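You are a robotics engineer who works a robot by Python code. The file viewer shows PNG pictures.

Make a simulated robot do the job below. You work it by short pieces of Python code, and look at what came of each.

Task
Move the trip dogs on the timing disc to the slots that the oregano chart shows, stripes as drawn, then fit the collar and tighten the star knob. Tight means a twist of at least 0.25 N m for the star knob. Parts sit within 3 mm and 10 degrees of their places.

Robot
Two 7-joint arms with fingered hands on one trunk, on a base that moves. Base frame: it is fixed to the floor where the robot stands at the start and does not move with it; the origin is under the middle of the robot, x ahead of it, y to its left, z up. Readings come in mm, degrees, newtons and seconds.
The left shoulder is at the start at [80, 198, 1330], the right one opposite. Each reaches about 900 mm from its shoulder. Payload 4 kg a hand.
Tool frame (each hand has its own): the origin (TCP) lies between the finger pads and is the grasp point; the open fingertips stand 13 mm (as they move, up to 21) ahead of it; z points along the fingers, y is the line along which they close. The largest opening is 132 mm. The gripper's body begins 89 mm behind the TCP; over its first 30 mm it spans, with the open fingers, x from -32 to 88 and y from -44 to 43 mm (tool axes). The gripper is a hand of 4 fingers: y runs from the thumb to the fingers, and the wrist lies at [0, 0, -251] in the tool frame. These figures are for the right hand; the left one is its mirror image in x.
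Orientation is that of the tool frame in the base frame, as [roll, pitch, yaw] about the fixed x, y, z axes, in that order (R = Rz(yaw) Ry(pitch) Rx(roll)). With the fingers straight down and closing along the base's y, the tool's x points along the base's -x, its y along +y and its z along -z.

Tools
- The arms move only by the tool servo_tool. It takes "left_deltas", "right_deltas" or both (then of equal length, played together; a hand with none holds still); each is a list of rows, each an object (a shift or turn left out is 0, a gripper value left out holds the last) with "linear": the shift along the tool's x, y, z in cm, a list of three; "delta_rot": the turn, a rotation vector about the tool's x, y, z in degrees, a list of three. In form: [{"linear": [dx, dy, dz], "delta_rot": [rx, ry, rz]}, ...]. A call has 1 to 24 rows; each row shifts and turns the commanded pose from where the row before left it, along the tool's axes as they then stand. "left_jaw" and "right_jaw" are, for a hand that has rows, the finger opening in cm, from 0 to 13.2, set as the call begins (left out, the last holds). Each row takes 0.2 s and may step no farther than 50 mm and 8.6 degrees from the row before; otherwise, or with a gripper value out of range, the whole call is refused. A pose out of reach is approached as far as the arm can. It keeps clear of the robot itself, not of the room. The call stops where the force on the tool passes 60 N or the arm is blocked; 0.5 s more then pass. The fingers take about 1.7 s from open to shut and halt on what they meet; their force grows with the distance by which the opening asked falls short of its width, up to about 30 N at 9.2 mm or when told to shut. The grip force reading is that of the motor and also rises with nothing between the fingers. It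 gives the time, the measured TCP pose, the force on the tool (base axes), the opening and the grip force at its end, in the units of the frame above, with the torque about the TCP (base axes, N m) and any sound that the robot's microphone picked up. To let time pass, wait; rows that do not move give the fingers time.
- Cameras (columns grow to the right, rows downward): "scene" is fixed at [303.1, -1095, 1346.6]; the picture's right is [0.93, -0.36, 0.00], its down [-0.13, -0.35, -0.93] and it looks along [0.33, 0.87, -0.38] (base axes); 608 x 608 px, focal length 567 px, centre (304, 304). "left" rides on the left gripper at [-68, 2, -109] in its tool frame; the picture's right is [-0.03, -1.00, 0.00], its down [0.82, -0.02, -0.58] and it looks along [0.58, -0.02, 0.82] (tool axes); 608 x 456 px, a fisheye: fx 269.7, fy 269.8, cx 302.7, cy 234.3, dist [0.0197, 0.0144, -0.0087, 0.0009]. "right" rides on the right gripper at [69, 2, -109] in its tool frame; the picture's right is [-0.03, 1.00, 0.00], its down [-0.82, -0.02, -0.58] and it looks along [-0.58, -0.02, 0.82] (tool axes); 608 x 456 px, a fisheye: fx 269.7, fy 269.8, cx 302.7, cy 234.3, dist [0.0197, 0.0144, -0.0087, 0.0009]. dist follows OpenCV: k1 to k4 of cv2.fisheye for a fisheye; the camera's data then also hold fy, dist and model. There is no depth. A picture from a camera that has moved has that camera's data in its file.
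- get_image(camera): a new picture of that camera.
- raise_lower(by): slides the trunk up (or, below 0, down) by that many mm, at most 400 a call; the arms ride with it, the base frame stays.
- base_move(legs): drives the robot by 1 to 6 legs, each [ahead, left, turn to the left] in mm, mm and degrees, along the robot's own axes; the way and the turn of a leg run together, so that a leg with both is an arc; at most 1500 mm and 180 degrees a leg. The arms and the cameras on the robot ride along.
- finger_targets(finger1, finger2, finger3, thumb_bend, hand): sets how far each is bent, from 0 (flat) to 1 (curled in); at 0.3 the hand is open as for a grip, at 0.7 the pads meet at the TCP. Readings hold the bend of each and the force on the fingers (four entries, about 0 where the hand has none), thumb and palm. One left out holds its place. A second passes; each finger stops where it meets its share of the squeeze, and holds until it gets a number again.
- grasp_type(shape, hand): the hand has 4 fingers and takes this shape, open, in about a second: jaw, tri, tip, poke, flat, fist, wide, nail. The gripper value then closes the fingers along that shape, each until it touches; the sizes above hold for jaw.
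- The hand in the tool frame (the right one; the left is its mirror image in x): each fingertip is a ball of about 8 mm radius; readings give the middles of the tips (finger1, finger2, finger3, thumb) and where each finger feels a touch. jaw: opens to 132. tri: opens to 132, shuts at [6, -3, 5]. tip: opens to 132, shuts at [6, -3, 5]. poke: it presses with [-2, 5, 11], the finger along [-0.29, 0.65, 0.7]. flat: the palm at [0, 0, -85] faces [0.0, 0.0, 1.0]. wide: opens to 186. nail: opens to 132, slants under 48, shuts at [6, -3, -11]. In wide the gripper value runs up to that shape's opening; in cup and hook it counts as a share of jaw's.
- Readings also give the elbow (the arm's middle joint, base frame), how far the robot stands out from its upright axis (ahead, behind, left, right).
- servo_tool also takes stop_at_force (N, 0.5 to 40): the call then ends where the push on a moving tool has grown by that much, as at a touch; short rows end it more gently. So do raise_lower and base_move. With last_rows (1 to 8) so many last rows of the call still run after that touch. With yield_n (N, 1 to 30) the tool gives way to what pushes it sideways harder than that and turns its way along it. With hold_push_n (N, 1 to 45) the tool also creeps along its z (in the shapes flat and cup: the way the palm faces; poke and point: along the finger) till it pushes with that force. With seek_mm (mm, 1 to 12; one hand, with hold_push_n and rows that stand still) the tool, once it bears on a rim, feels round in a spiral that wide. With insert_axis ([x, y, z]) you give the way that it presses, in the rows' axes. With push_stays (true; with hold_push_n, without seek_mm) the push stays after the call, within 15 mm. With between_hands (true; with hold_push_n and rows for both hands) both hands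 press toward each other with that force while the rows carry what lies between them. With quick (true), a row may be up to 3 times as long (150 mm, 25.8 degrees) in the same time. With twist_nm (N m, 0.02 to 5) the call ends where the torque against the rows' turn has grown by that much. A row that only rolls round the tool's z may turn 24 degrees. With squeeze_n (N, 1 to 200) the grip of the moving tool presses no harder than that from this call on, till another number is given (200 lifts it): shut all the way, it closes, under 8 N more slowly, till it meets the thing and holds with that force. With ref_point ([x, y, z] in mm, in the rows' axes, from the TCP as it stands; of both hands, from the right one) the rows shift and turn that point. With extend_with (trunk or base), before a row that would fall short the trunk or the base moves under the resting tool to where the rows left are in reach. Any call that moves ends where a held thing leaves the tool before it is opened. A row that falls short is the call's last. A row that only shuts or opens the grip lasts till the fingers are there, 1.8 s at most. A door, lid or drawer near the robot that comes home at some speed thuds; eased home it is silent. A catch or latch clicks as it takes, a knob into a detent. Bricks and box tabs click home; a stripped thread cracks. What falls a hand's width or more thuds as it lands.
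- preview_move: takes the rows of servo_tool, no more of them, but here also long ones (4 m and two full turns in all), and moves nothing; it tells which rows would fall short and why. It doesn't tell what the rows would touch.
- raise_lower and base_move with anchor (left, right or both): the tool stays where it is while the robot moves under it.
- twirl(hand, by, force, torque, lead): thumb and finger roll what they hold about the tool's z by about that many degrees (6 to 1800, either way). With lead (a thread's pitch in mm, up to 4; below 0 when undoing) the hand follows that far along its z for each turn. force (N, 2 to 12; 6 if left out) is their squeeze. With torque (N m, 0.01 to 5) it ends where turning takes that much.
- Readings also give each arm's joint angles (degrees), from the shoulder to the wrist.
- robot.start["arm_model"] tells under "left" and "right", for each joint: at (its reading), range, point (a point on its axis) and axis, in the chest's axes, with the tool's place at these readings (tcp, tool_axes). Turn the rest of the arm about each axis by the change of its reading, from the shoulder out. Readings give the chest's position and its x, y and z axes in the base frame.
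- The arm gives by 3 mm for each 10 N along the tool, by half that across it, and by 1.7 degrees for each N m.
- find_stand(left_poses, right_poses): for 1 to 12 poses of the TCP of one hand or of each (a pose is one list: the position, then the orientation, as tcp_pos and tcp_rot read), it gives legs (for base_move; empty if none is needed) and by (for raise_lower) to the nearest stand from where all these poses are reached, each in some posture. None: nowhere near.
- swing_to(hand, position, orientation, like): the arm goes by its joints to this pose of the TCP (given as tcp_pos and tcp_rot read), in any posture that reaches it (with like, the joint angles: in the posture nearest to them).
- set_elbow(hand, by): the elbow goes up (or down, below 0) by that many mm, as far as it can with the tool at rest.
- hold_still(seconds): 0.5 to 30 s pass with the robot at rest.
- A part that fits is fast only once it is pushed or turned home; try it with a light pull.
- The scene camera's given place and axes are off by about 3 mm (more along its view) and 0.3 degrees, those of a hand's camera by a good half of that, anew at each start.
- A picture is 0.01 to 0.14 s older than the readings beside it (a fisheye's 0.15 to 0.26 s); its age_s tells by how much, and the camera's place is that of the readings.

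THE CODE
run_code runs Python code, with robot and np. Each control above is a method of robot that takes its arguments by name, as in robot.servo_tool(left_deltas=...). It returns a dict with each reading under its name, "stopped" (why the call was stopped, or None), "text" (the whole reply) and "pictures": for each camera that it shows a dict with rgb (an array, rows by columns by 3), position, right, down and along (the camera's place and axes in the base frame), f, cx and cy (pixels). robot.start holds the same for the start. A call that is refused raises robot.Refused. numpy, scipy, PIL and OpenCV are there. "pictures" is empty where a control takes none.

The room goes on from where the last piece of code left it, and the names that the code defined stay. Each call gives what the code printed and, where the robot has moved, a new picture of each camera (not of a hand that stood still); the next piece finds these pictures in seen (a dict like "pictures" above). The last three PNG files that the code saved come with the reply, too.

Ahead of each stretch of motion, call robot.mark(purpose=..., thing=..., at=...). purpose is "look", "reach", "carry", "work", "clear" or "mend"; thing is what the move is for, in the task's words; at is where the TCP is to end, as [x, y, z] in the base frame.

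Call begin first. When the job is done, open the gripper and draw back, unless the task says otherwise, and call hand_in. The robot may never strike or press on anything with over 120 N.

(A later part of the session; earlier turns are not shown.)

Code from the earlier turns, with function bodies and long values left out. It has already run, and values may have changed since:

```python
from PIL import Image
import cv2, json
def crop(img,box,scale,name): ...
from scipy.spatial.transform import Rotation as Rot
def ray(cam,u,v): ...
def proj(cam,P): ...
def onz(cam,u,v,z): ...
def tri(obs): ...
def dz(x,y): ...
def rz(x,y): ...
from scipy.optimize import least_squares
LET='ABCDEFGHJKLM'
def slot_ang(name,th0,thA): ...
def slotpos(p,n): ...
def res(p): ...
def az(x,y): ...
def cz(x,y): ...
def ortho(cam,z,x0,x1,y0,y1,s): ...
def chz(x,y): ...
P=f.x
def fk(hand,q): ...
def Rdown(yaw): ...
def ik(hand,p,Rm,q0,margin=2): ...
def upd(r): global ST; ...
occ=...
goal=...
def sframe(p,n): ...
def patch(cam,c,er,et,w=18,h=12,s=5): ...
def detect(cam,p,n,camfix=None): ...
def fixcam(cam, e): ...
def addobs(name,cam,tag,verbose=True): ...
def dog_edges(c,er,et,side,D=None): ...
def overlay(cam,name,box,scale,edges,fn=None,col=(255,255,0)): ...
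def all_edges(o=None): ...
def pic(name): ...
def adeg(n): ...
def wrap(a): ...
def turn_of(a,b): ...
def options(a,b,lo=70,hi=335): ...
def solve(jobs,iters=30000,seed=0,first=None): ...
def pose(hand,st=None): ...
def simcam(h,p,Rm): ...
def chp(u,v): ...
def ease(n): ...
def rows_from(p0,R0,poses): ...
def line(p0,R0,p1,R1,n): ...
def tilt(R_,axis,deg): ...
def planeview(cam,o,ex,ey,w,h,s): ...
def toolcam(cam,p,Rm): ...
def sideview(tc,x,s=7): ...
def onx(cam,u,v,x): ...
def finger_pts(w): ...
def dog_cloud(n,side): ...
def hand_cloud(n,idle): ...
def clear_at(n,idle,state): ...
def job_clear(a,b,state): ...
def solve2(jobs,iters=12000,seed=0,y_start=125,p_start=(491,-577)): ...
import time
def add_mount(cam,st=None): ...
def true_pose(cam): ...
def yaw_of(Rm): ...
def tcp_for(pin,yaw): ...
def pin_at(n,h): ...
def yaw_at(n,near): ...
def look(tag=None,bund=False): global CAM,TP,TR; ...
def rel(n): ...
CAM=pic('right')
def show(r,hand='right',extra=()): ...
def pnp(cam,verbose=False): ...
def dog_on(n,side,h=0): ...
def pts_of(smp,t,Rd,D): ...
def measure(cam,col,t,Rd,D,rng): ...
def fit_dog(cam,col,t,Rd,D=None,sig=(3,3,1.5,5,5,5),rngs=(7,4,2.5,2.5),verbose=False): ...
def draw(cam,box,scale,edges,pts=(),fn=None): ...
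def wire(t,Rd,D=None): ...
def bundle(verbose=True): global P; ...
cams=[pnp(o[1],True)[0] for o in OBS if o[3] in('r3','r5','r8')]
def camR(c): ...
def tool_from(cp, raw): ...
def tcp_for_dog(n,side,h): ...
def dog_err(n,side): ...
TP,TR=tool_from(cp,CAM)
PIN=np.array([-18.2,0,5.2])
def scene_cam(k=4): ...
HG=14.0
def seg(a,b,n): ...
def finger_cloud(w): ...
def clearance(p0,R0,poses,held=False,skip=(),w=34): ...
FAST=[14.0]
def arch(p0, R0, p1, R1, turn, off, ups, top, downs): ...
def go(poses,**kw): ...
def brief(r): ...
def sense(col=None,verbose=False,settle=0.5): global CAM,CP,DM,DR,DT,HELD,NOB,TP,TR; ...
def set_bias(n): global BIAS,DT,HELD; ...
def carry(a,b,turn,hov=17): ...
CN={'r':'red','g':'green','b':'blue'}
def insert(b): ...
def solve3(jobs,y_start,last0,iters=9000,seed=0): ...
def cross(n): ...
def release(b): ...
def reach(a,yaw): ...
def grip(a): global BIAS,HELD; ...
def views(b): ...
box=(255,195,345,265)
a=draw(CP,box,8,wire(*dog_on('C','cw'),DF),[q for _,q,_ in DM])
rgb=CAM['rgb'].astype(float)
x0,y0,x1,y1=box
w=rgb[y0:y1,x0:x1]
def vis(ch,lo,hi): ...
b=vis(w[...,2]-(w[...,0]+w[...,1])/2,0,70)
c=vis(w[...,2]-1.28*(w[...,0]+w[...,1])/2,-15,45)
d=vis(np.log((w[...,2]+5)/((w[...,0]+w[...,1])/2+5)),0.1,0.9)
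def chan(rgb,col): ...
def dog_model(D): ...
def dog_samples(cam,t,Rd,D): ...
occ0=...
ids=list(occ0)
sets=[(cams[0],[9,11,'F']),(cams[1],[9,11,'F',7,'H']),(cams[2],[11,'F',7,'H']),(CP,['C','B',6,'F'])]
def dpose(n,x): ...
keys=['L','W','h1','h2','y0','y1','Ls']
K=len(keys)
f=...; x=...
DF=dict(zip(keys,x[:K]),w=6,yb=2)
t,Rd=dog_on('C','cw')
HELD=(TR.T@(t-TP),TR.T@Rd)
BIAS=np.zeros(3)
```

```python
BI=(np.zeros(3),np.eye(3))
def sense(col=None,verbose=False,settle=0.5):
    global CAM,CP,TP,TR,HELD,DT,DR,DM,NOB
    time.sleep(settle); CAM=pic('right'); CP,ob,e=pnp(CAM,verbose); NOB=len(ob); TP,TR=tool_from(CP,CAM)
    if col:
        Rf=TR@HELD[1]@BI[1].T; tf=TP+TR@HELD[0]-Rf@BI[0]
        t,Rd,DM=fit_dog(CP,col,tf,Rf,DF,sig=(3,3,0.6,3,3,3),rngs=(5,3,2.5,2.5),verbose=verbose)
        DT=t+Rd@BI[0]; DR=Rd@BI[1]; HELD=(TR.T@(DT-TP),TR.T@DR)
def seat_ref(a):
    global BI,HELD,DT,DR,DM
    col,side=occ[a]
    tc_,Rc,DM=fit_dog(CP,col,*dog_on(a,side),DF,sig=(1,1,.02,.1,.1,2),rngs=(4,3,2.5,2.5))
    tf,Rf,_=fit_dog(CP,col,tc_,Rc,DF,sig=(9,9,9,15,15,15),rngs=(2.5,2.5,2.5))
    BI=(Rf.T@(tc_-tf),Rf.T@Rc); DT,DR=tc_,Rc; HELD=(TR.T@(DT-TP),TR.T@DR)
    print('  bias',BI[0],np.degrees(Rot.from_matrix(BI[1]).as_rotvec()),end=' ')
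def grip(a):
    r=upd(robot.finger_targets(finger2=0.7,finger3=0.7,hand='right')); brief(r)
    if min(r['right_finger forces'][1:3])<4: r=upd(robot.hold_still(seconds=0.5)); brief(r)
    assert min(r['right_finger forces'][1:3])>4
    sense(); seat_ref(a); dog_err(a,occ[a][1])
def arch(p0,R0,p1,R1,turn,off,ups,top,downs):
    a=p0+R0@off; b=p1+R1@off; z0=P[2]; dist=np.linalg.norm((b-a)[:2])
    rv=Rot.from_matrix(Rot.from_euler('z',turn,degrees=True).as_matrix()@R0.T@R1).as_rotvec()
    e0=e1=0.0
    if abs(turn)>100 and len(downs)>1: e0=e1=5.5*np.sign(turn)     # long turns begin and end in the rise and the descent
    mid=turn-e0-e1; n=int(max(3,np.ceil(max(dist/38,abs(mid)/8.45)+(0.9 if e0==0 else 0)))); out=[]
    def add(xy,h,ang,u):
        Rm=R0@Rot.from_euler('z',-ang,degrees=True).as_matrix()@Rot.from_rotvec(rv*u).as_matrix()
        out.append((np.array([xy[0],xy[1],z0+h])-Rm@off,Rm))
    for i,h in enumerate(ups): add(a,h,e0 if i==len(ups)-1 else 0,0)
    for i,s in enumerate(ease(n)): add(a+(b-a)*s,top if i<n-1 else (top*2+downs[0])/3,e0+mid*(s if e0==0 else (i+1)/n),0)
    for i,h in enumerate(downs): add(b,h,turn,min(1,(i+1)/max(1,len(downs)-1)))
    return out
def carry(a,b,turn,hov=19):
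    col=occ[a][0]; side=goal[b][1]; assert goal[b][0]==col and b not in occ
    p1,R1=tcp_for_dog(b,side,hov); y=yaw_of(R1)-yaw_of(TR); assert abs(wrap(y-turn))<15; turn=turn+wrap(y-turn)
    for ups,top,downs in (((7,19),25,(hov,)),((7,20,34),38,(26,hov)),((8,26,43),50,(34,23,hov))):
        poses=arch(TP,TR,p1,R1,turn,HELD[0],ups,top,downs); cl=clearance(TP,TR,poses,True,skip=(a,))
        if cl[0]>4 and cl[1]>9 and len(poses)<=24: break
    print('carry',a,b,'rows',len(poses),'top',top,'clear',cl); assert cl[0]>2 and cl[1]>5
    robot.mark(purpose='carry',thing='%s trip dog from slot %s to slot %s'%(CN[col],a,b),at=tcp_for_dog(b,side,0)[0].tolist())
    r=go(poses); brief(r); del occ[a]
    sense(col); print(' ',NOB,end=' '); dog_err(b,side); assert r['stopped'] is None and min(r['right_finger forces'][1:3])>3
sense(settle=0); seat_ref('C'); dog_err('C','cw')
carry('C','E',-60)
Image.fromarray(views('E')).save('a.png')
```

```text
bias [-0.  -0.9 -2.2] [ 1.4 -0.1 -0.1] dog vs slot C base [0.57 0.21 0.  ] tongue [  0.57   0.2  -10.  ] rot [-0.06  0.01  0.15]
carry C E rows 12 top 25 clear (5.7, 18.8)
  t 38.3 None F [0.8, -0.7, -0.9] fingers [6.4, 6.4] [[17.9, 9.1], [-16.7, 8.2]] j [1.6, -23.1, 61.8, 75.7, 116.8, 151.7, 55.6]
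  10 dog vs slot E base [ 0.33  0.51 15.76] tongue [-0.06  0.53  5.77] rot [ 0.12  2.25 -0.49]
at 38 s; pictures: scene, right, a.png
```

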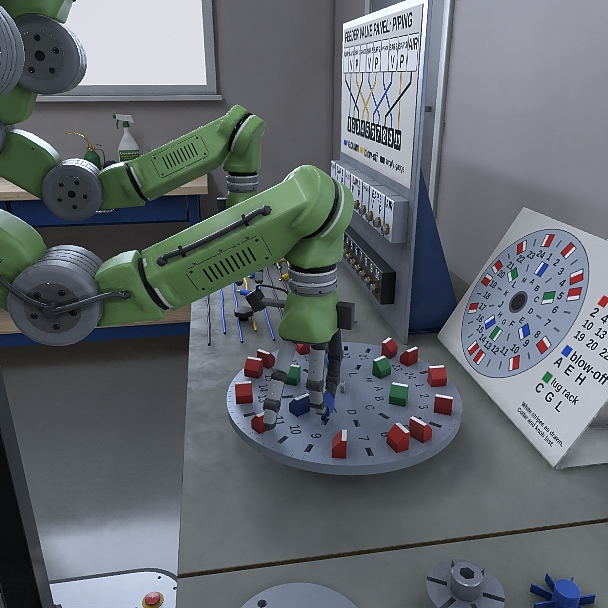

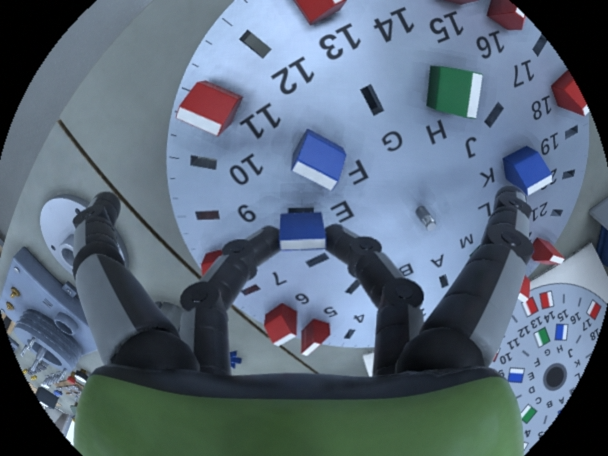

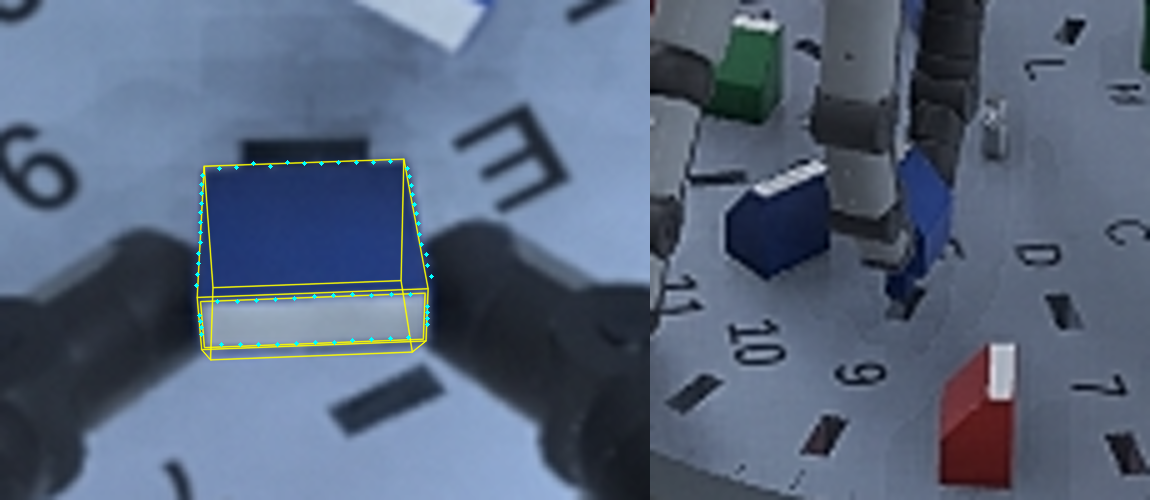

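```python
def seated(b):
    t,Rd=dog_on(b,goal[b][1]); d=Rd.T@(DT-t); rv=np.degrees(Rot.from_matrix(Rd.T@DR).as_rotvec())
    return abs(d[0])<1.8 and abs(d[1])<1.8 and abs(d[2])<2.0 and abs(rv).max()<5
def place(b):
    insert(b); assert seated(b),'not seated'; release(b)
place('E'); reach(22,123.5); K22=CAM; grip(22); carry(22,20,30)
Image.fromarray(views(20)).save('a.png')
crop(K22['rgb'],(0,0,608,456),2,'b.png')
```

```text
t 39.7 None F [-1.2, 0.6, 2.5] fingers [6.3, 7.3] [[17.9, 9.1], [-16.7, 8.2]] j [3.3, -21.7, 55.7, 79.6, 122.9, 146.7, 58.3]
dog vs slot E base [-0.33 -0.59  0.05] tongue [-0.36 -0.1  -9.94] rot [2.81 0.2  0.33]
  t 40.8 None F [0.6, 0.0, 0.2] fingers [0.0, 0.0] [[23.8, 6.4], [-24.5, 5.0]] j [3.3, -21.7, 55.5, 79.6, 123.0, 146.6, 58.3]
reach 22 rows 12 turn -16 clear (3.2, 99.0)
  t 43.8 None F [0.3, 1.0, 0.0] fingers [0.0, 0.0] [[24.6, 6.2], [-24.5, 5.0]] j [-18.1, 27.2, 23.9, 51.8, 133.3, 129.4, 107.2]
  pinch vs slot 22: radial 1.58 tang 0.74 height 13.07 yaw -0.12 tilt 0.33 0.11 7
  t 44.6 None F [-0.5, -0.1, 3.9] fingers [6.3, 6.6] [[17.2, 8.4], [-17.7, 9.0]] j [-18.1, 27.2, 24.0, 51.8, 133.2, 129.5, 107.1]
  bias [-0.1 -1.4 -2.8] [ 1.4 -0.2 -0.2] dog vs slot 22 base [0.5  0.09 0.  ] tongue [  0.5    0.09 -10.  ] rot [-0.03  0.01  0.09]
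carry 22 20 rows 11 top 50 clear (1.9, 17.0)
Traceback (most recent call last):
  File "code45", line 7, in <module>
    place('E'); reach(22,123.5); K22=CAM; grip(22); carry(22,20,30)
                                                    ~~~~~^^^^^^^^^^
  File "code44", line 41, in carry
    print('carry',a,b,'rows',len(poses),'top',top,'clear',cl); assert cl[0]>2 and cl[1]>5
                                                                      ^^^^^^^^^^^^^^^^^^^
AssertionError
at 45 s; pictures: scene, right
```

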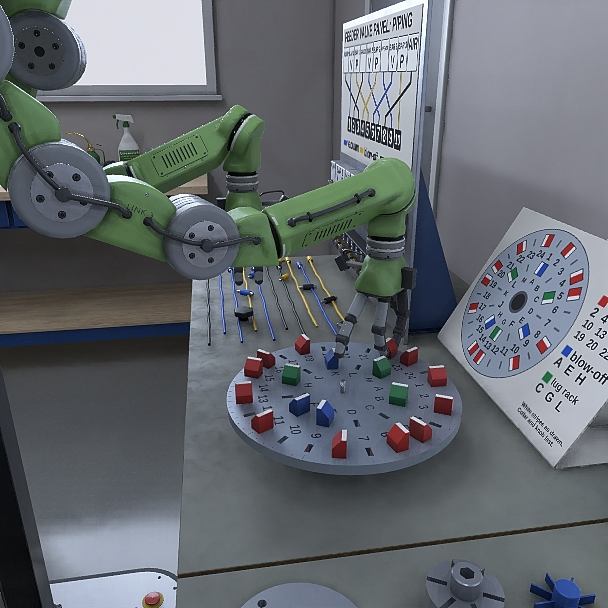

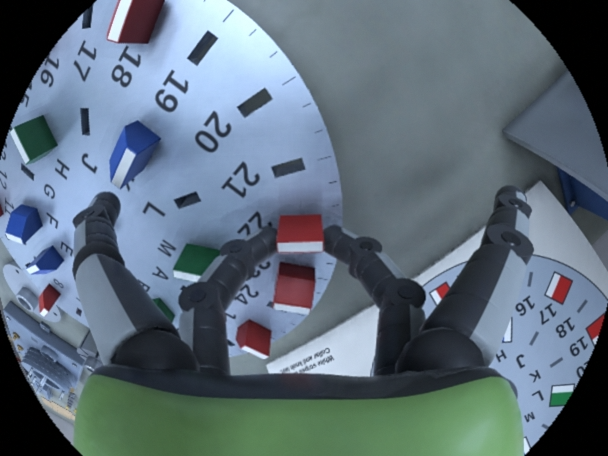

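```python
sc_=scene_cam(4)
crop(sc_['rgb'],(0,90,230,360),5,'a.png')
lf=pic('left'); crop(lf['rgb'],(0,0,608,456),2.3,'b.png')
crop(CAM['rgb'],(300,0,608,400),3,'c.png')
```

```text
at 45 s; pictures: a.png, b.png, c.png
```

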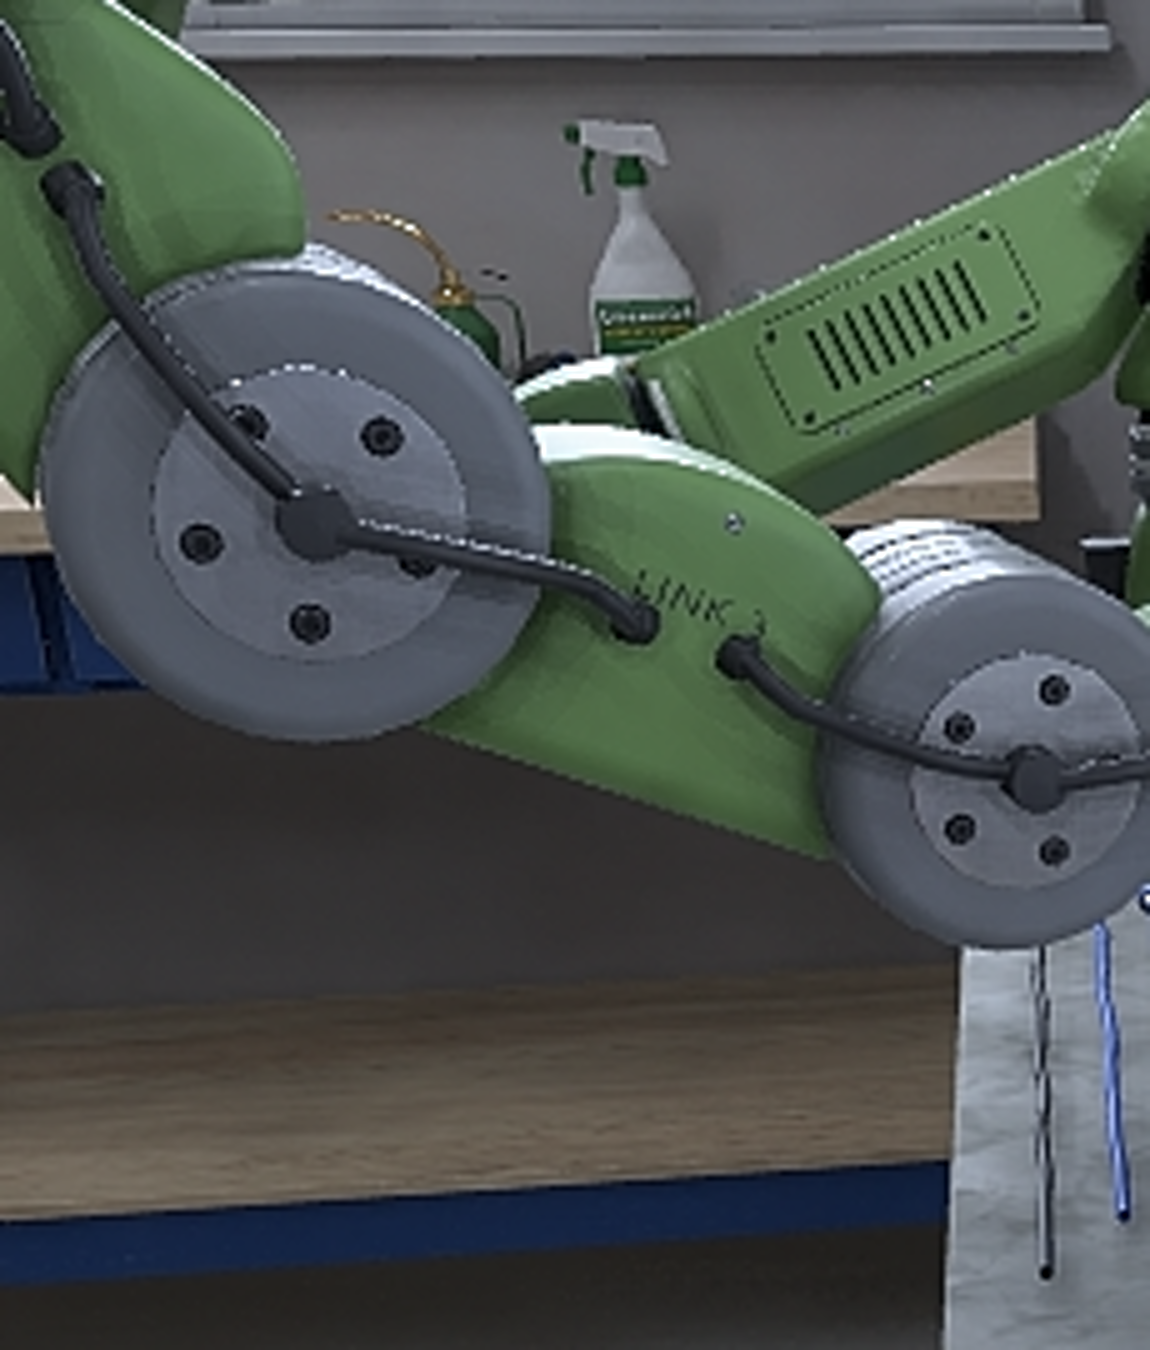

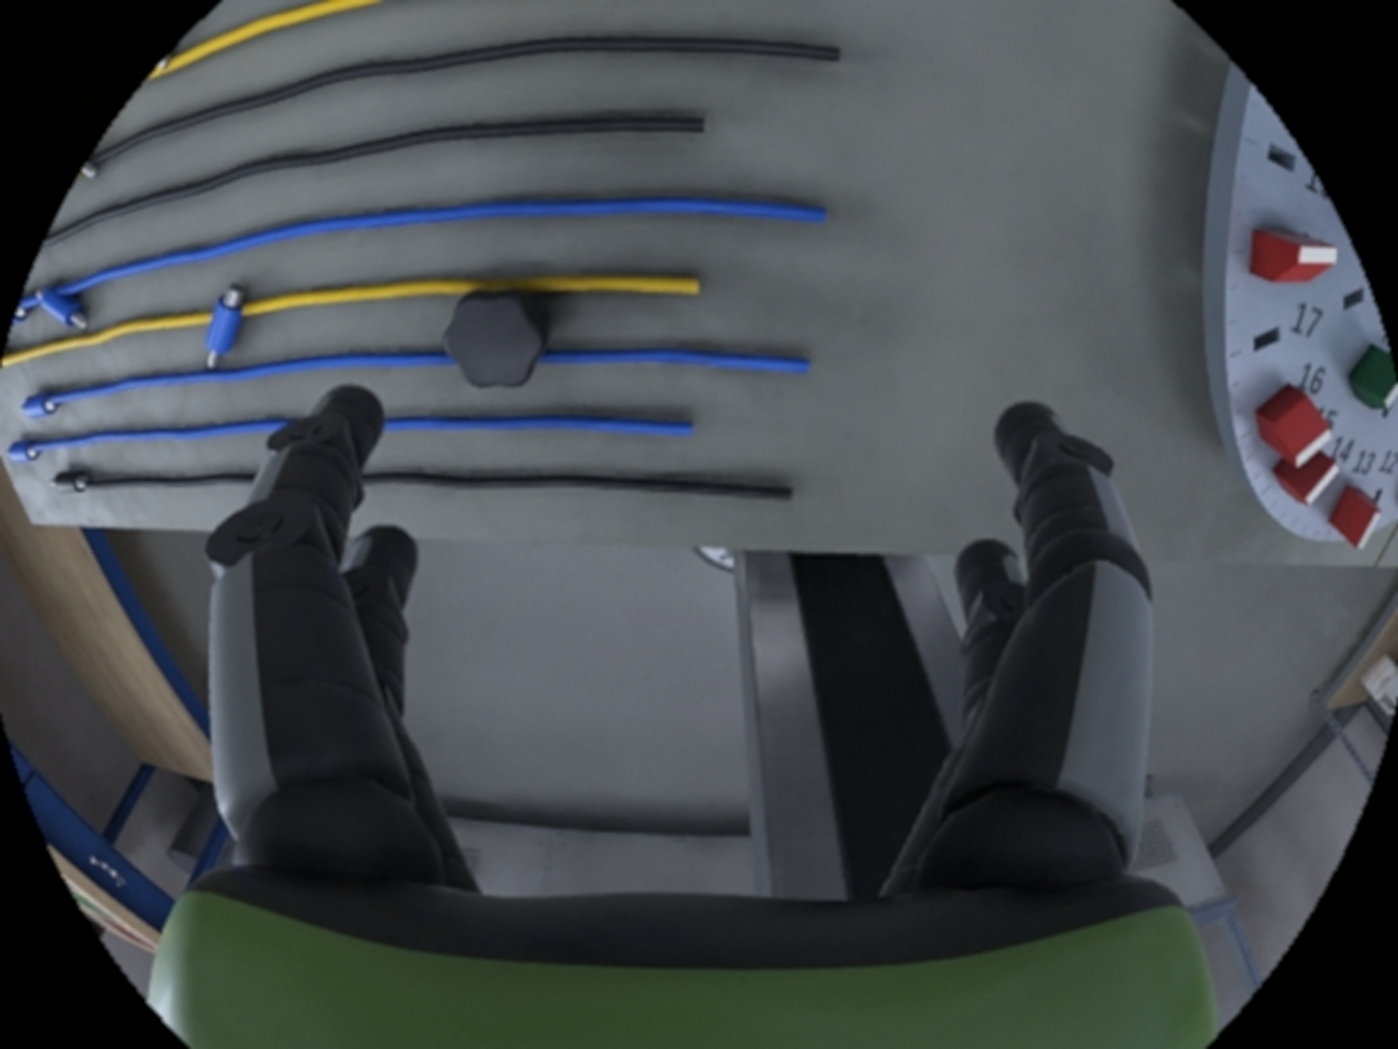

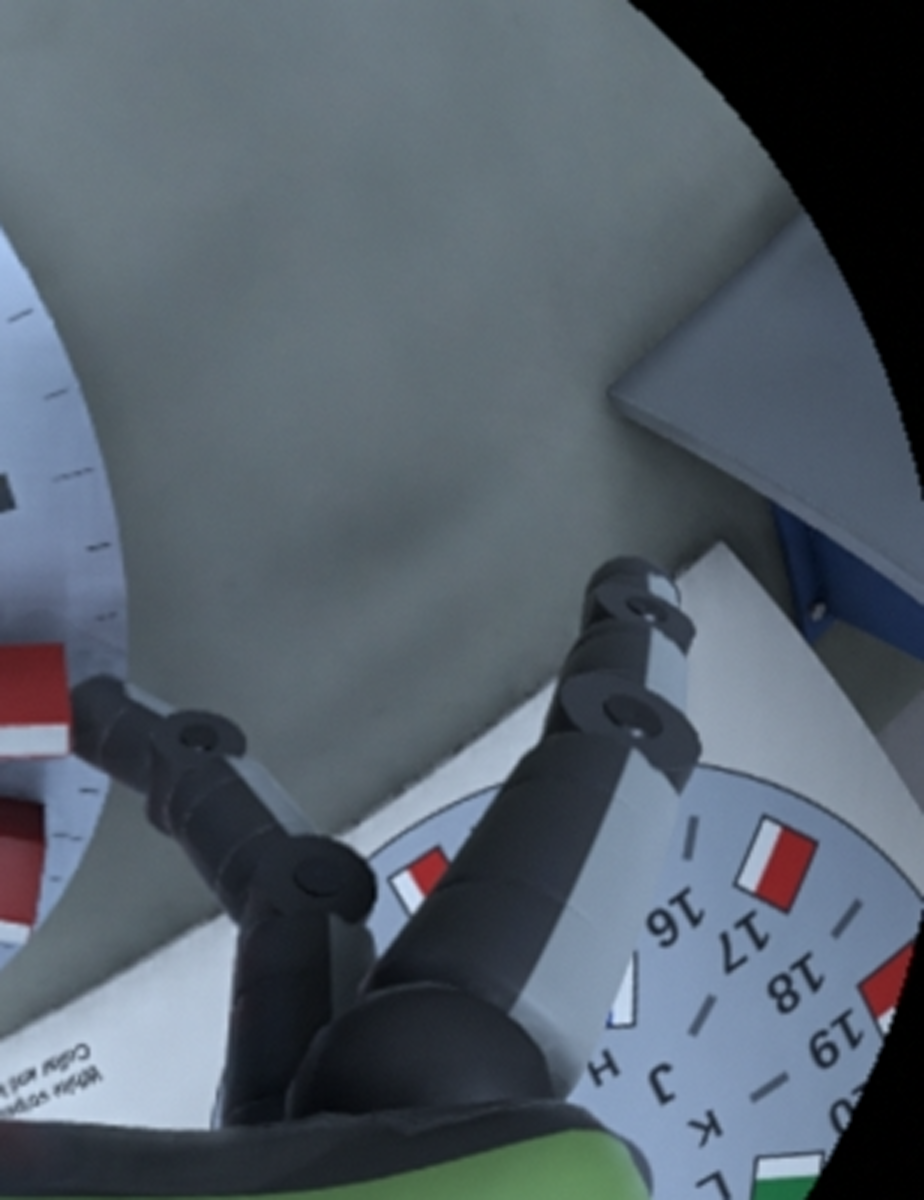

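```python
PICS=[]
_sense=sense
def sense(col=None,verbose=False,settle=0.5):
    _sense(col,verbose,settle)
    if not PICS or np.linalg.norm(PICS[-1]['position']-CP['position'])>25: PICS.append(CP)
def carry(a,b,turn,hov=19.5):
    col=occ[a][0]; side=goal[b][1]; assert goal[b][0]==col and b not in occ
    p1,R1=tcp_for_dog(b,side,hov); y=yaw_of(R1)-yaw_of(TR); assert abs(wrap(y-turn))<15; turn=turn+wrap(y-turn)
    c0=clearance(TP,TR,[(TP,TR)],True,skip=(a,))[0]; need=min(4,c0-0.3)
    for ups,top,downs in (((7,19),25,(hov,)),((7,20,34),38,(26,hov)),((8,26,43),50,(34,23,hov))):
        poses=arch(TP,TR,p1,R1,turn,HELD[0],ups,top,downs); cl=clearance(TP,TR,poses,True,skip=(a,))
        if cl[0]>need and cl[1]>9 and len(poses)<=24: break
    pe=tcp_for_dog(b,side,0); ce=clearance(*pe,[pe],True,skip=(a,))[0]
    print('carry',a,b,'rows',len(poses),'top',top,'clear',cl,'at end',ce); assert cl[0]>min(2,need) and cl[1]>5 and ce>0.5
    robot.mark(purpose='carry',thing='%s trip dog from slot %s to slot %s'%(CN[col],a,b),at=pe[0].tolist())
    r=go(poses); brief(r); del occ[a]
    sense(col); print(' ',NOB,end=' '); dog_err(b,side); assert r['stopped'] is None and min(r['right_finger forces'][1:3])>3
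    t,Rd=dog_on(b,side); assert NOB>=3 and np.linalg.norm((DT-t)[:2])<4 and DT[2]-t[2]>13
HG=14.5
sense('r',settle=0)
carry(22,20,30); v1=views(20); place(20)
reach(23,108.5); grip(23); carry(23,22,15); v2=views(22)
Image.fromarray(np.vstack([v1,v2])).save('a.png')
```

```text
carry 22 20 rows 8 top 25 clear (1.9, 17.0) at end 12.0
  t 46.6 None F [-0.4, 0.0, 0.5] fingers [6.1, 6.1] [[17.2, 8.4], [-17.7, 9.0]] j [-24.0, 9.9, 40.8, 60.0, 123.3, 143.4, 73.2]
  6 dog vs slot 20 base [ 0.19 -0.09 17.54] tongue [ 0.65 -0.15  7.55] rot [-0.35 -2.63  0.56]
  t 47.9 None F [-0.7, 0.1, 3.3] fingers [6.6, 6.8] [[17.2, 8.4], [-17.7, 9.0]] j [-25.1, 12.2, 37.4, 58.0, 123.0, 141.2, 76.0]
dog vs slot 20 base [-0.08  0.27  0.69] tongue [-0.04  0.07 -9.31] rot [-1.17 -0.22 -0.56]
  t 49.0 None F [-1.6, -0.2, 0.2] fingers [0.1, 0.0] [[24.8, 6.2], [-24.5, 6.4]] j [-25.2, 12.2, 37.2, 58.0, 123.1, 141.0, 76.1]
reach 23 rows 12 turn -44 clear (3.4, 99.0)
  t 51.8 None F [-0.6, 1.2, 0.4] fingers [0.1, 0.0] [[24.8, 6.2], [-24.0, 4.8]] j [-14.3, 35.2, 14.6, 52.6, 134.4, 128.2, 119.1]
  pinch vs slot 23: radial 2.06 tang -0.41 height 14.23 yaw -0.11 tilt 0.05 0.39 7
  t 52.9 None F [-0.7, 0.0, 3.2] fingers [6.5, 7.2] [[15.9, 8.1], [-19.3, 8.7]] j [-14.3, 35.2, 14.7, 52.7, 134.3, 128.3, 119.0]
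  bias [ 0.   1.7 -2.9] [-1.1  0.3 -0.1] dog vs slot 23 base [-0.56  0.27  0.01] tongue [-0.55  0.26 -9.99] rot [-0.08 -0.01  0.12]
carry 23 22 rows 6 top 25 clear (7.3, 37.7) at end 2.2
  t 54.7 None F [0.3, 0.1, -1.1] fingers [6.5, 6.6] [[15.9, 8.1], [-19.3, 8.7]] j [-18.0, 28.2, 22.7, 56.5, 128.7, 136.7, 102.0]
  5 dog vs slot 22 base [-0.38 -0.5  16.38] tongue [-0.46 -0.63  6.38] rot [-0.74  0.44 -0.15]
at 55 s; pictures: scene, right, a.png
```

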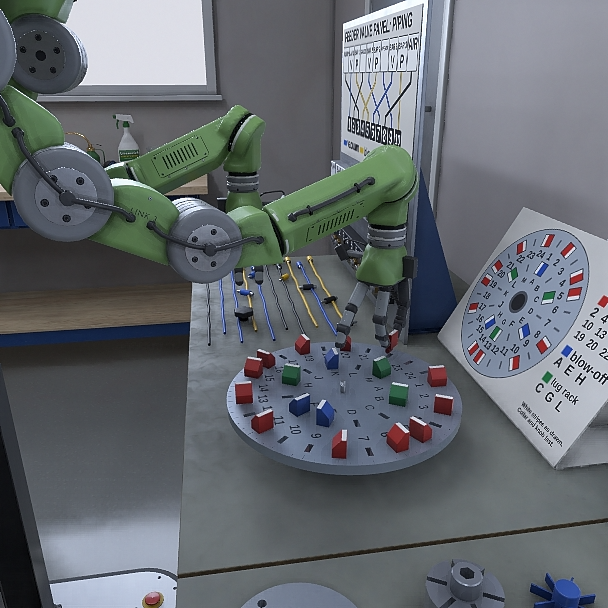

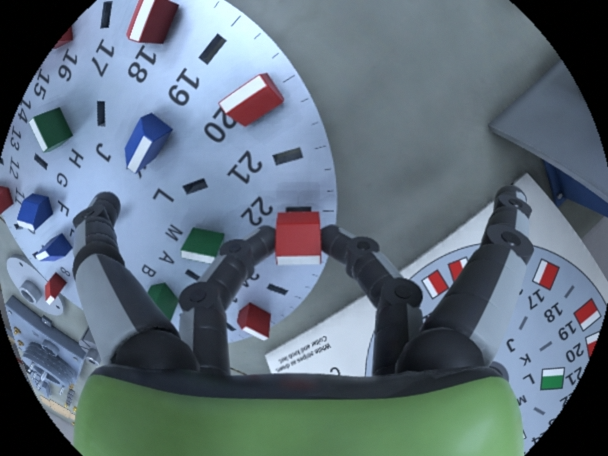

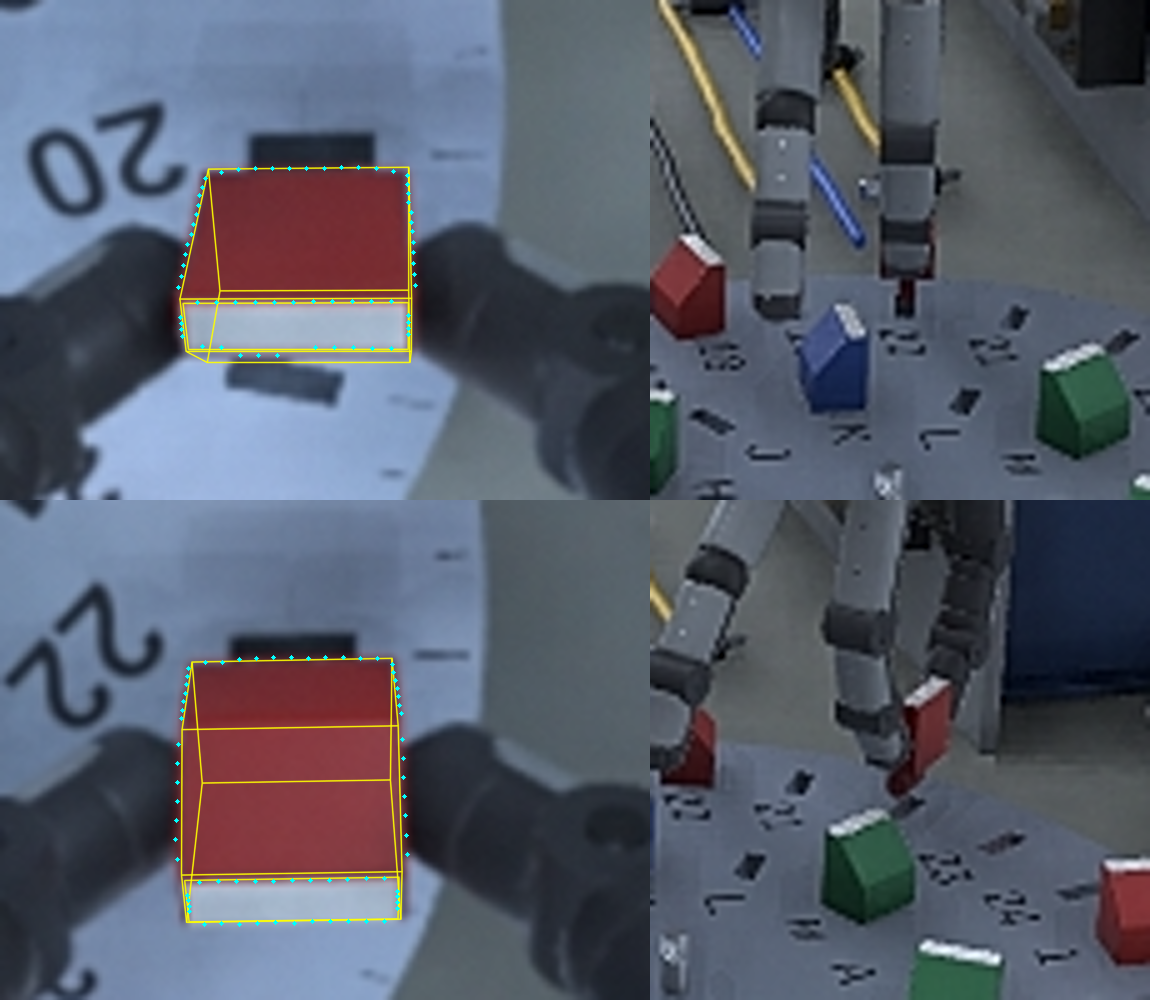

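```python
place(22)
reach('M',108.5); grip('M'); carry('M','C',90); v1=views('C')
Image.fromarray(v1).save('a.png')
```

```text
t 56.0 None F [0.1, 0.7, 2.2] fingers [6.8, 6.9] [[15.9, 8.1], [-19.3, 8.7]] j [-18.4, 28.7, 19.9, 56.4, 130.5, 132.4, 105.1]
dog vs slot 22 base [0.24 0.35 0.97] tongue [ 0.2   0.44 -9.03] rot [0.53 0.23 0.46]
  t 57.0 None F [0.8, -1.6, -0.2] fingers [0.1, 0.0] [[24.6, 6.8], [-23.1, 6.9]] j [-18.4, 28.7, 19.9, 56.4, 130.5, 132.3, 105.2]
reach M rows 8 turn -15 clear (2.6, 99.0)
  t 59.1 None F [-0.7, -0.2, 0.3] fingers [0.1, 0.1] [[23.8, 6.7], [-23.6, 5.2]] j [-12.3, 17.5, 25.9, 66.5, 124.7, 142.0, 107.3]
  pinch vs slot M: radial -0.52 tang -0.89 height 14.32 yaw 0.16 tilt 0.14 0.26 10
  t 60.0 None F [-0.9, 0.9, 3.0] fingers [6.3, 6.7] [[16.9, 8.8], [-18.1, 8.9]] j [-12.4, 17.6, 26.0, 66.5, 124.5, 142.1, 107.3]
  bias [ 0.  -1.  -2.3] [ 1.4 -0.1  0.1] dog vs slot M base [-0.47  0.09  0.  ] tongue [ -0.47   0.08 -10.  ] rot [-0.06  0.01 -0.  ]
carry M C rows 18 top 50 clear (19.5, 12.5) at end 5.9
  t 63.9 None F [0.2, 0.5, -1.4] fingers [5.8, 6.0] [[16.9, 8.8], [-19.8, 9.7]] j [3.9, -5.0, 59.0, 54.4, 126.8, 139.2, 3.4]
  7 dog vs slot C base [ 0.87  0.62 17.85] tongue [1.47 0.59 7.86] rot [-0.16 -3.42 -0.36]
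at 64 s; pictures: scene, right, a.png
```

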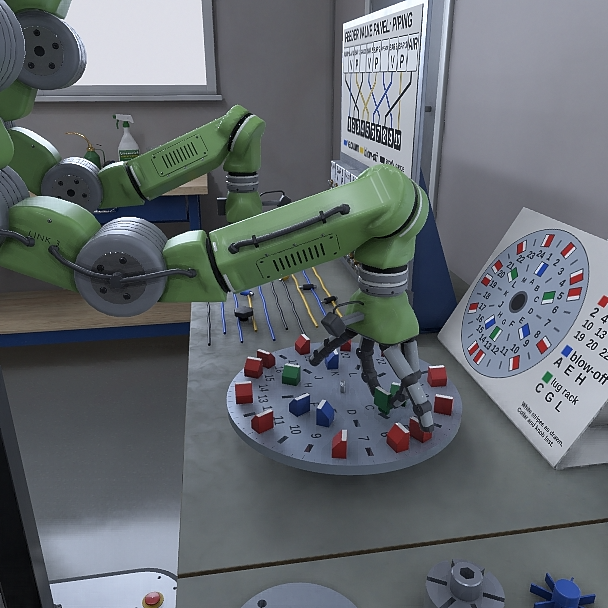

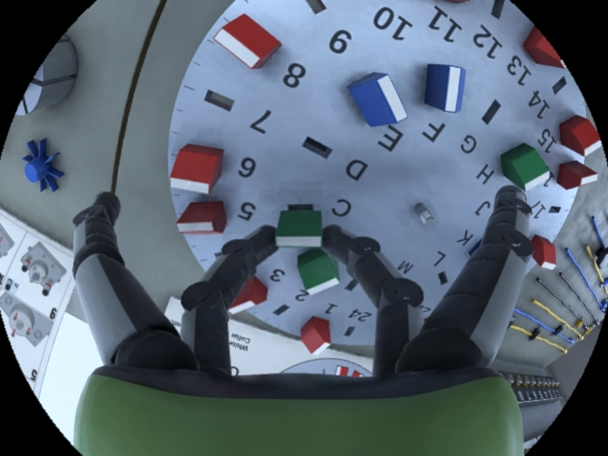

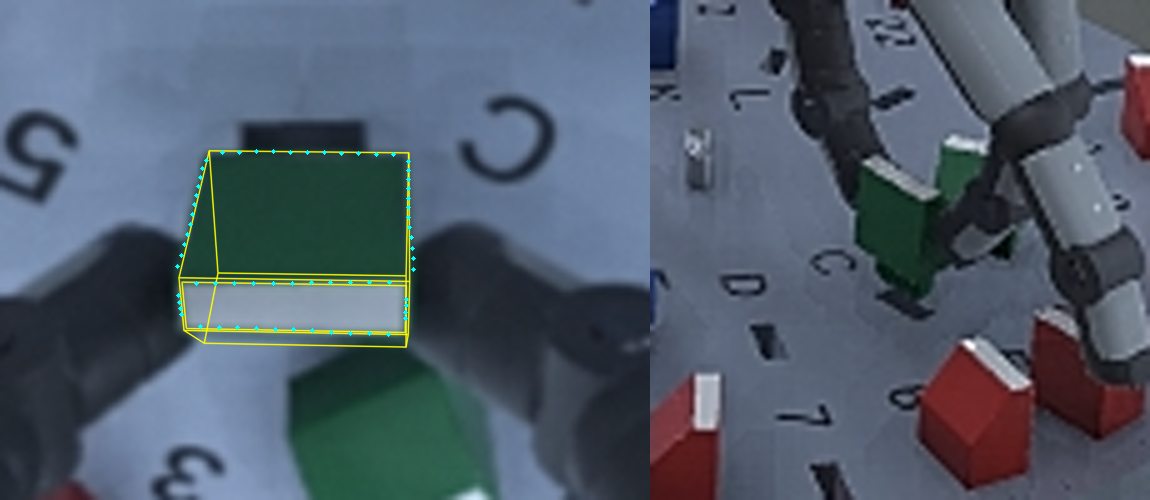

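```python
place('C')
reach(6,183.5); grip(6); carry(6,4,30); v1=views(4); place(4)
reach(3,228.5); grip(3); carry(3,2,15); v2=views(2)
Image.fromarray(np.vstack([v1,v2])).save('a.png')
```

```text
t 65.2 None F [0.6, 0.5, 5.9] fingers [6.7, 6.6] [[16.9, 8.8], [-17.0, 8.7]] j [1.9, -6.1, 55.5, 57.9, 127.6, 133.2, 8.1]
dog vs slot C base [-0.07 -0.23  0.46] tongue [-0.   -0.3  -9.54] rot [-0.43 -0.38  0.31]
  t 66.4 None F [0.8, 0.5, -0.2] fingers [0.0, 0.1] [[23.6, 6.1], [-24.4, 6.2]] j [2.0, -6.0, 55.1, 57.8, 127.8, 132.9, 8.3]
reach 6 rows 8 turn -15 clear (4.5, 99.0)
  t 68.5 None F [-0.1, 0.0, 0.0] fingers [0.1, 0.0] [[24.7, 4.1], [-25.4, 4.6]] j [12.0, -2.4, 52.1, 58.3, 127.4, 138.0, 11.0]
  pinch vs slot 6: radial -0.28 tang 0.47 height 15.59 yaw -0.05 tilt 0.14 0.03 8
  t 69.4 None F [-1.4, -0.2, 5.2] fingers [6.7, 6.8] [[16.7, 9.0], [-17.8, 9.6]] j [12.1, -2.4, 52.2, 58.4, 127.5, 138.0, 11.0]
  bias [ 0.4  1.8 -3.3] [-2.  -0.9 -0.7] dog vs slot 6 base [-0.49  0.39  0.  ] tongue [ -0.49   0.39 -10.  ] rot [-0.03 -0.   -0.04]
carry 6 4 rows 11 top 50 clear (9.6, 10.5) at end 16.4
  t 72.0 None F [1.2, -0.8, 0.3] fingers [6.1, 6.1] [[16.7, 9.0], [-18.6, 9.9]] j [7.4, 14.7, 45.9, 44.9, 130.8, 133.5, -11.0]
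  7 dog vs slot 4 base [ 0.61 -0.33 15.43] tongue [ 0.5  -0.48  5.43] rot [-0.85  0.61 -1.35]
  t 73.4 None F [1.1, -0.7, 2.8] fingers [6.2, 7.0] [[16.7, 9.0], [-17.7, 9.2]] j [7.7, 13.9, 43.5, 46.8, 134.0, 129.3, -10.0]
dog vs slot 4 base [ 0.74  0.05 -0.01] tongue [  0.84   0.02 -10.01] rot [-0.17 -0.61  0.64]
  t 74.4 None F [0.1, 1.0, -0.3] fingers [0.0, 0.1] [[24.5, 5.9], [-23.5, 5.8]] j [7.7, 13.8, 43.4, 46.8, 134.0, 129.4, -10.0]
reach 3 rows 8 turn 14 clear (3.5, 99.0)
  t 76.4 None F [-0.3, 0.2, -0.5] fingers [0.1, 0.0] [[24.5, 5.9], [-25.0, 6.4]] j [4.0, 22.9, 37.6, 39.9, 136.3, 124.9, -17.5]
  pinch vs slot 3: radial 1.57 tang 1.62 height 15.61 yaw 0.20 tilt 0.04 -0.09 6
  t 77.3 None F [-0.4, -1.0, 1.6] fingers [6.5, 6.2] [[18.4, 9.3], [-16.5, 7.7]] j [4.1, 22.8, 37.8, 40.0, 136.3, 125.0, -17.6]
  bias [ 0. -1. -3.] [ 2.3 -0.2  0.3] dog vs slot 3 base [-0.76  0.01  0.  ] tongue [ -0.77  -0.03 -10.  ] rot [-0.21  0.03 -0.14]
carry 3 2 rows 6 top 25 clear (5.7, 16.9) at end 9.5
  t 78.9 None F [0.2, -0.4, 0.3] fingers [6.3, 6.2] [[18.4, 9.3], [-16.5, 7.7]] j [0.4, 27.7, 37.4, 35.4, 136.1, 125.0, -28.9]
  7 dog vs slot 2 base [ 1.37  1.63 19.03] tongue [1.35 1.87 9.03] rot [1.33 0.07 0.33]
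at 79 s; pictures: scene, right, a.png
```

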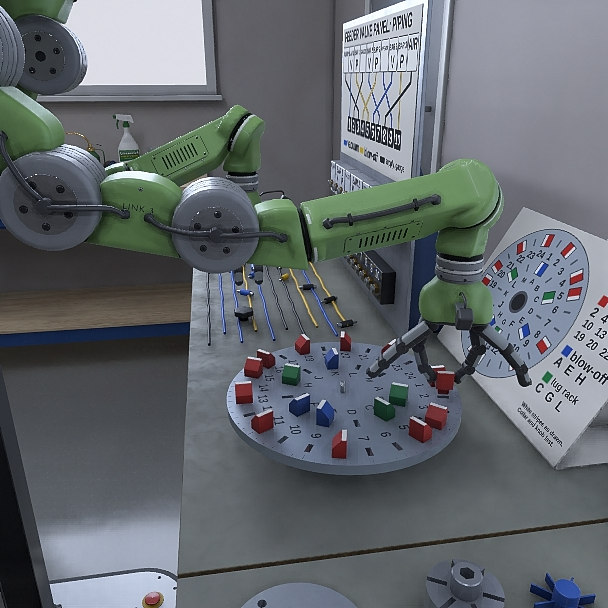

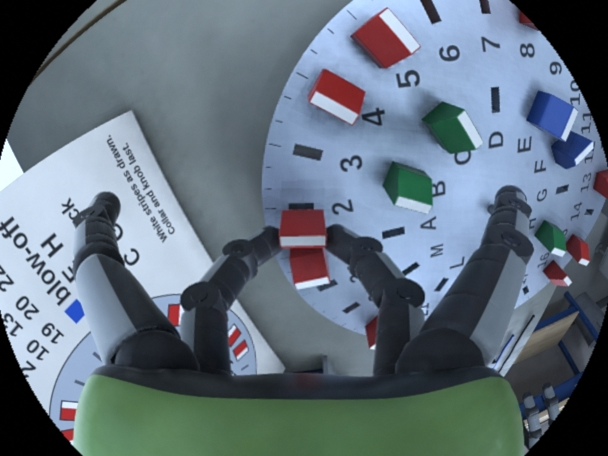

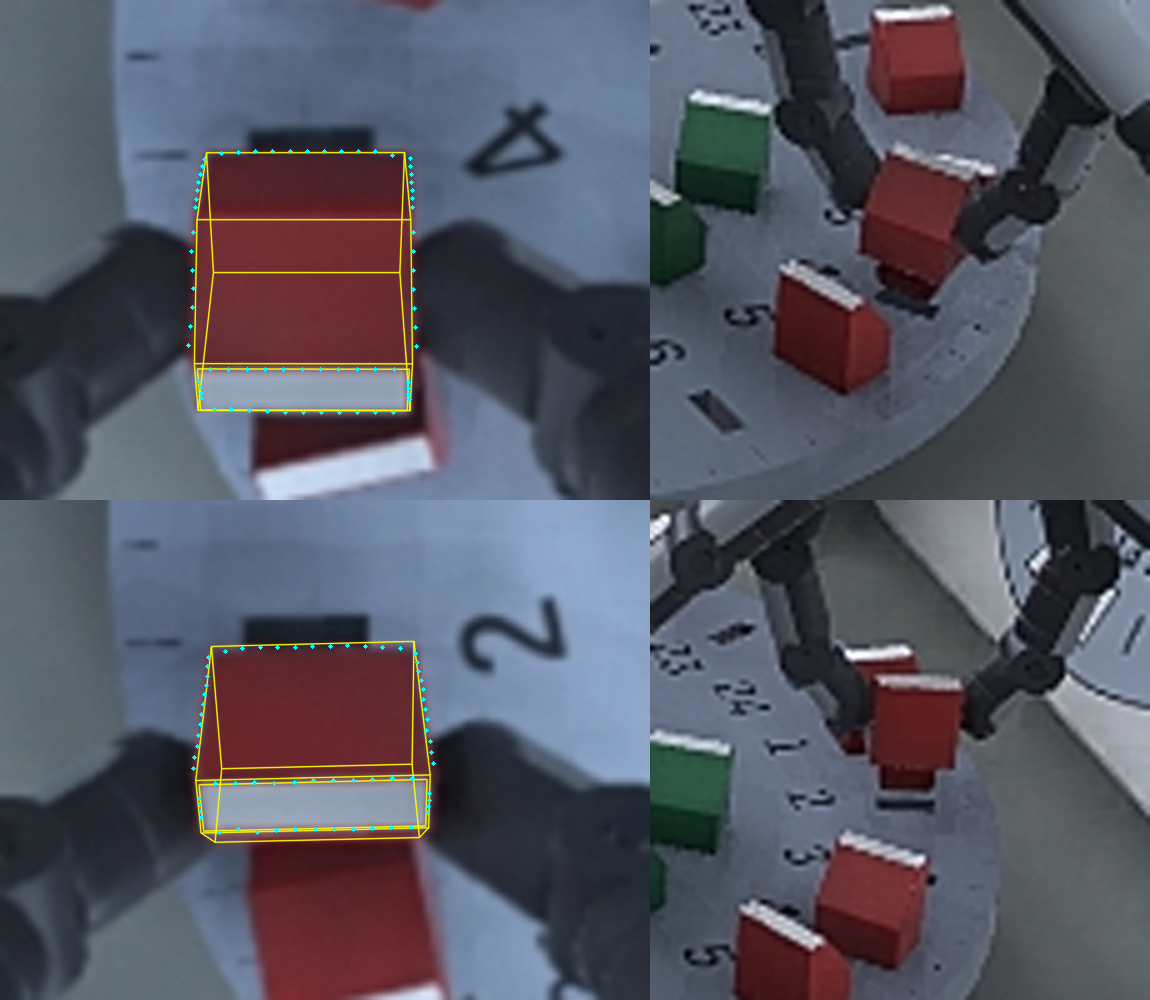

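```python
print(HELD[0],np.degrees(Rot.from_matrix(HELD[1]).as_rotvec()),rel(2))
sense('r',verbose=True,settle=0); dog_err(2,'cw'); print(HELD[0])
sc_=scene_cam(4)
t,Rd,m=fit_dog(sc_,'r',DT,DR,DF,sig=(1,.01,3,.1,.1,.1),rngs=(2.5,2),verbose=True)
t,Rd,m=fit_dog(sc_,'r',*dog_on(4,'ccw'),DF,sig=(1,.01,3,.1,.1,.1),rngs=(2.5,2),verbose=True)
draw(sc_,(410,350,480,420),12,wire(DT,DR,DF),[],'a.png');
```

```text
[-15.6   0.7  21. ] [-126.8 -126.5    1.4] pinch vs slot 2: radial -0.70 tang 1.04 height 34.81 yaw 0.20 tilt 0.06 0.08
pnp [3, 14, 17, 23, 'A', 'D', 'G'] corr [ 0.77  1.91  0.   -0.05  0.04 -0.14] rms 0.10
dog [-0.03 -0.21 -0.34  0.12  0.05 -0.01] n 65 med 0.13 sd [0.1  0.25 0.41 0.33 0.39 0.61]
dog vs slot 2 base [ 1.27  1.52 18.82] tongue [1.24 1.77 8.82] rot [1.43 0.14 0.29]
[-15.7   0.7  21.3]
dog [-1.03 -0.   -0.81 -0.01  0.03 -0.02] n 64 med 0.28 sd [0.2  0.01 0.16 0.1  0.11 0.1 ]
dog [-0.14  0.    0.43  0.01 -0.02  0.02] n 70 med 0.13 sd [0.13 0.01 0.16 0.1  0.1  0.1 ]
at 79 s; pictures: a.png
```

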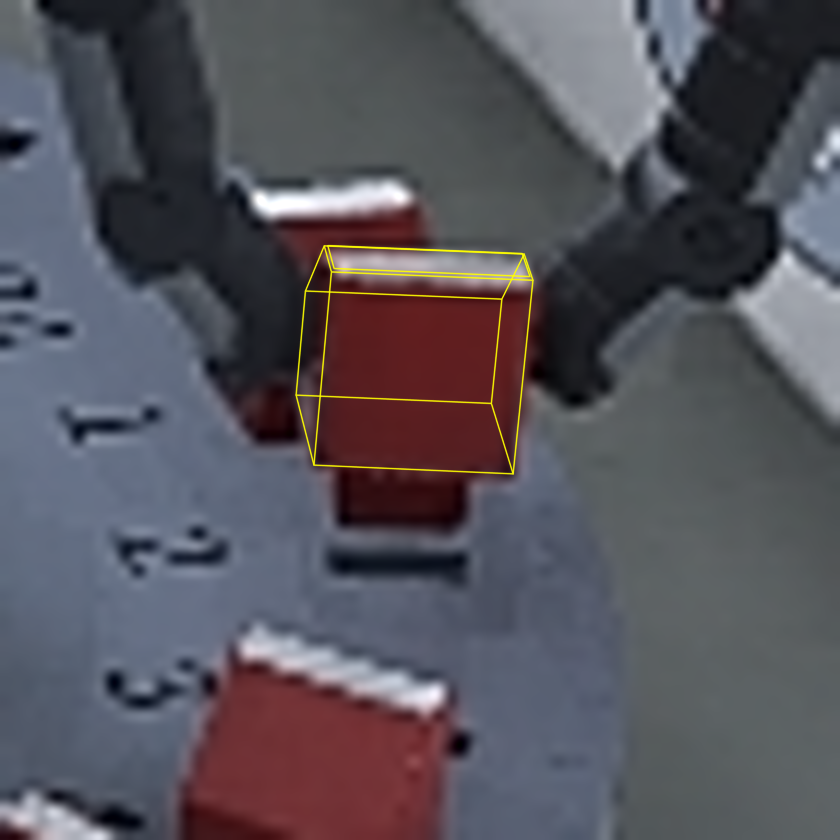

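```python
los=DT-CP['position']; los/=-los[2]; DT=DT+0.6*los; HELD=(TR.T@(DT-TP),HELD[1])
place(2)
reach(1,258.5); grip(1); carry(1,24,15); v1=views(24); print(HELD[0])
Image.fromarray(v1).save('a.png')
```

```text
t 80.3 None F [-0.1, 1.9, 4.7] fingers [7.1, 6.8] [[19.1, 8.6], [-16.5, 7.7]] j [1.1, 28.6, 33.7, 35.8, 139.8, 121.0, -26.9]
dog vs slot 2 base [-0.23  0.11 -0.59] tongue [ -0.26   0.25 -10.59] rot [0.75 0.17 0.13]
  t 81.3 None F [0.2, -0.3, 0.5] fingers [0.0, 0.0] [[24.8, 5.8], [-24.2, 6.2]] j [1.1, 28.6, 33.6, 35.8, 139.8, 120.8, -26.8]
reach 1 rows 8 turn 15 clear (3.7, 99.0)
  t 83.4 None F [-0.5, 0.1, -0.6] fingers [0.0, 0.1] [[24.8, 5.8], [-24.3, 5.0]] j [-3.1, 32.6, 31.4, 32.3, 140.0, 118.7, -36.3]
  pinch vs slot 1: radial 1.12 tang 0.16 height 14.71 yaw -0.17 tilt -0.18 -0.17 6
  t 84.4 None F [-1.1, 0.7, 3.9] fingers [6.9, 6.4] [[19.4, 9.4], [-16.3, 9.0]] j [-3.1, 32.6, 31.5, 32.3, 140.0, 118.9, -36.5]
  bias [-0.3  1.6 -2.8] [-1.5  0.8  1.1] dog vs slot 1 base [0.57 0.21 0.  ] tongue [  0.57   0.2  -10.  ] rot [-0.03 -0.01  0.05]
carry 1 24 rows 6 top 25 clear (11.1, 17.2) at end 7.9
  t 86.0 None F [-0.1, 1.1, -0.5] fingers [6.1, 6.0] [[18.1, 9.5], [-16.3, 9.0]] j [-7.0, 32.8, 34.7, 30.4, 138.4, 121.3, -48.8]
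  8 dog vs slot 24 base [-1.    0.26 14.65] tongue [-1.16 -0.02  4.66] rot [-1.6   0.91  0.07]
[-18.2   0.5  24.5]
at 86 s; pictures: scene, right, a.png
```

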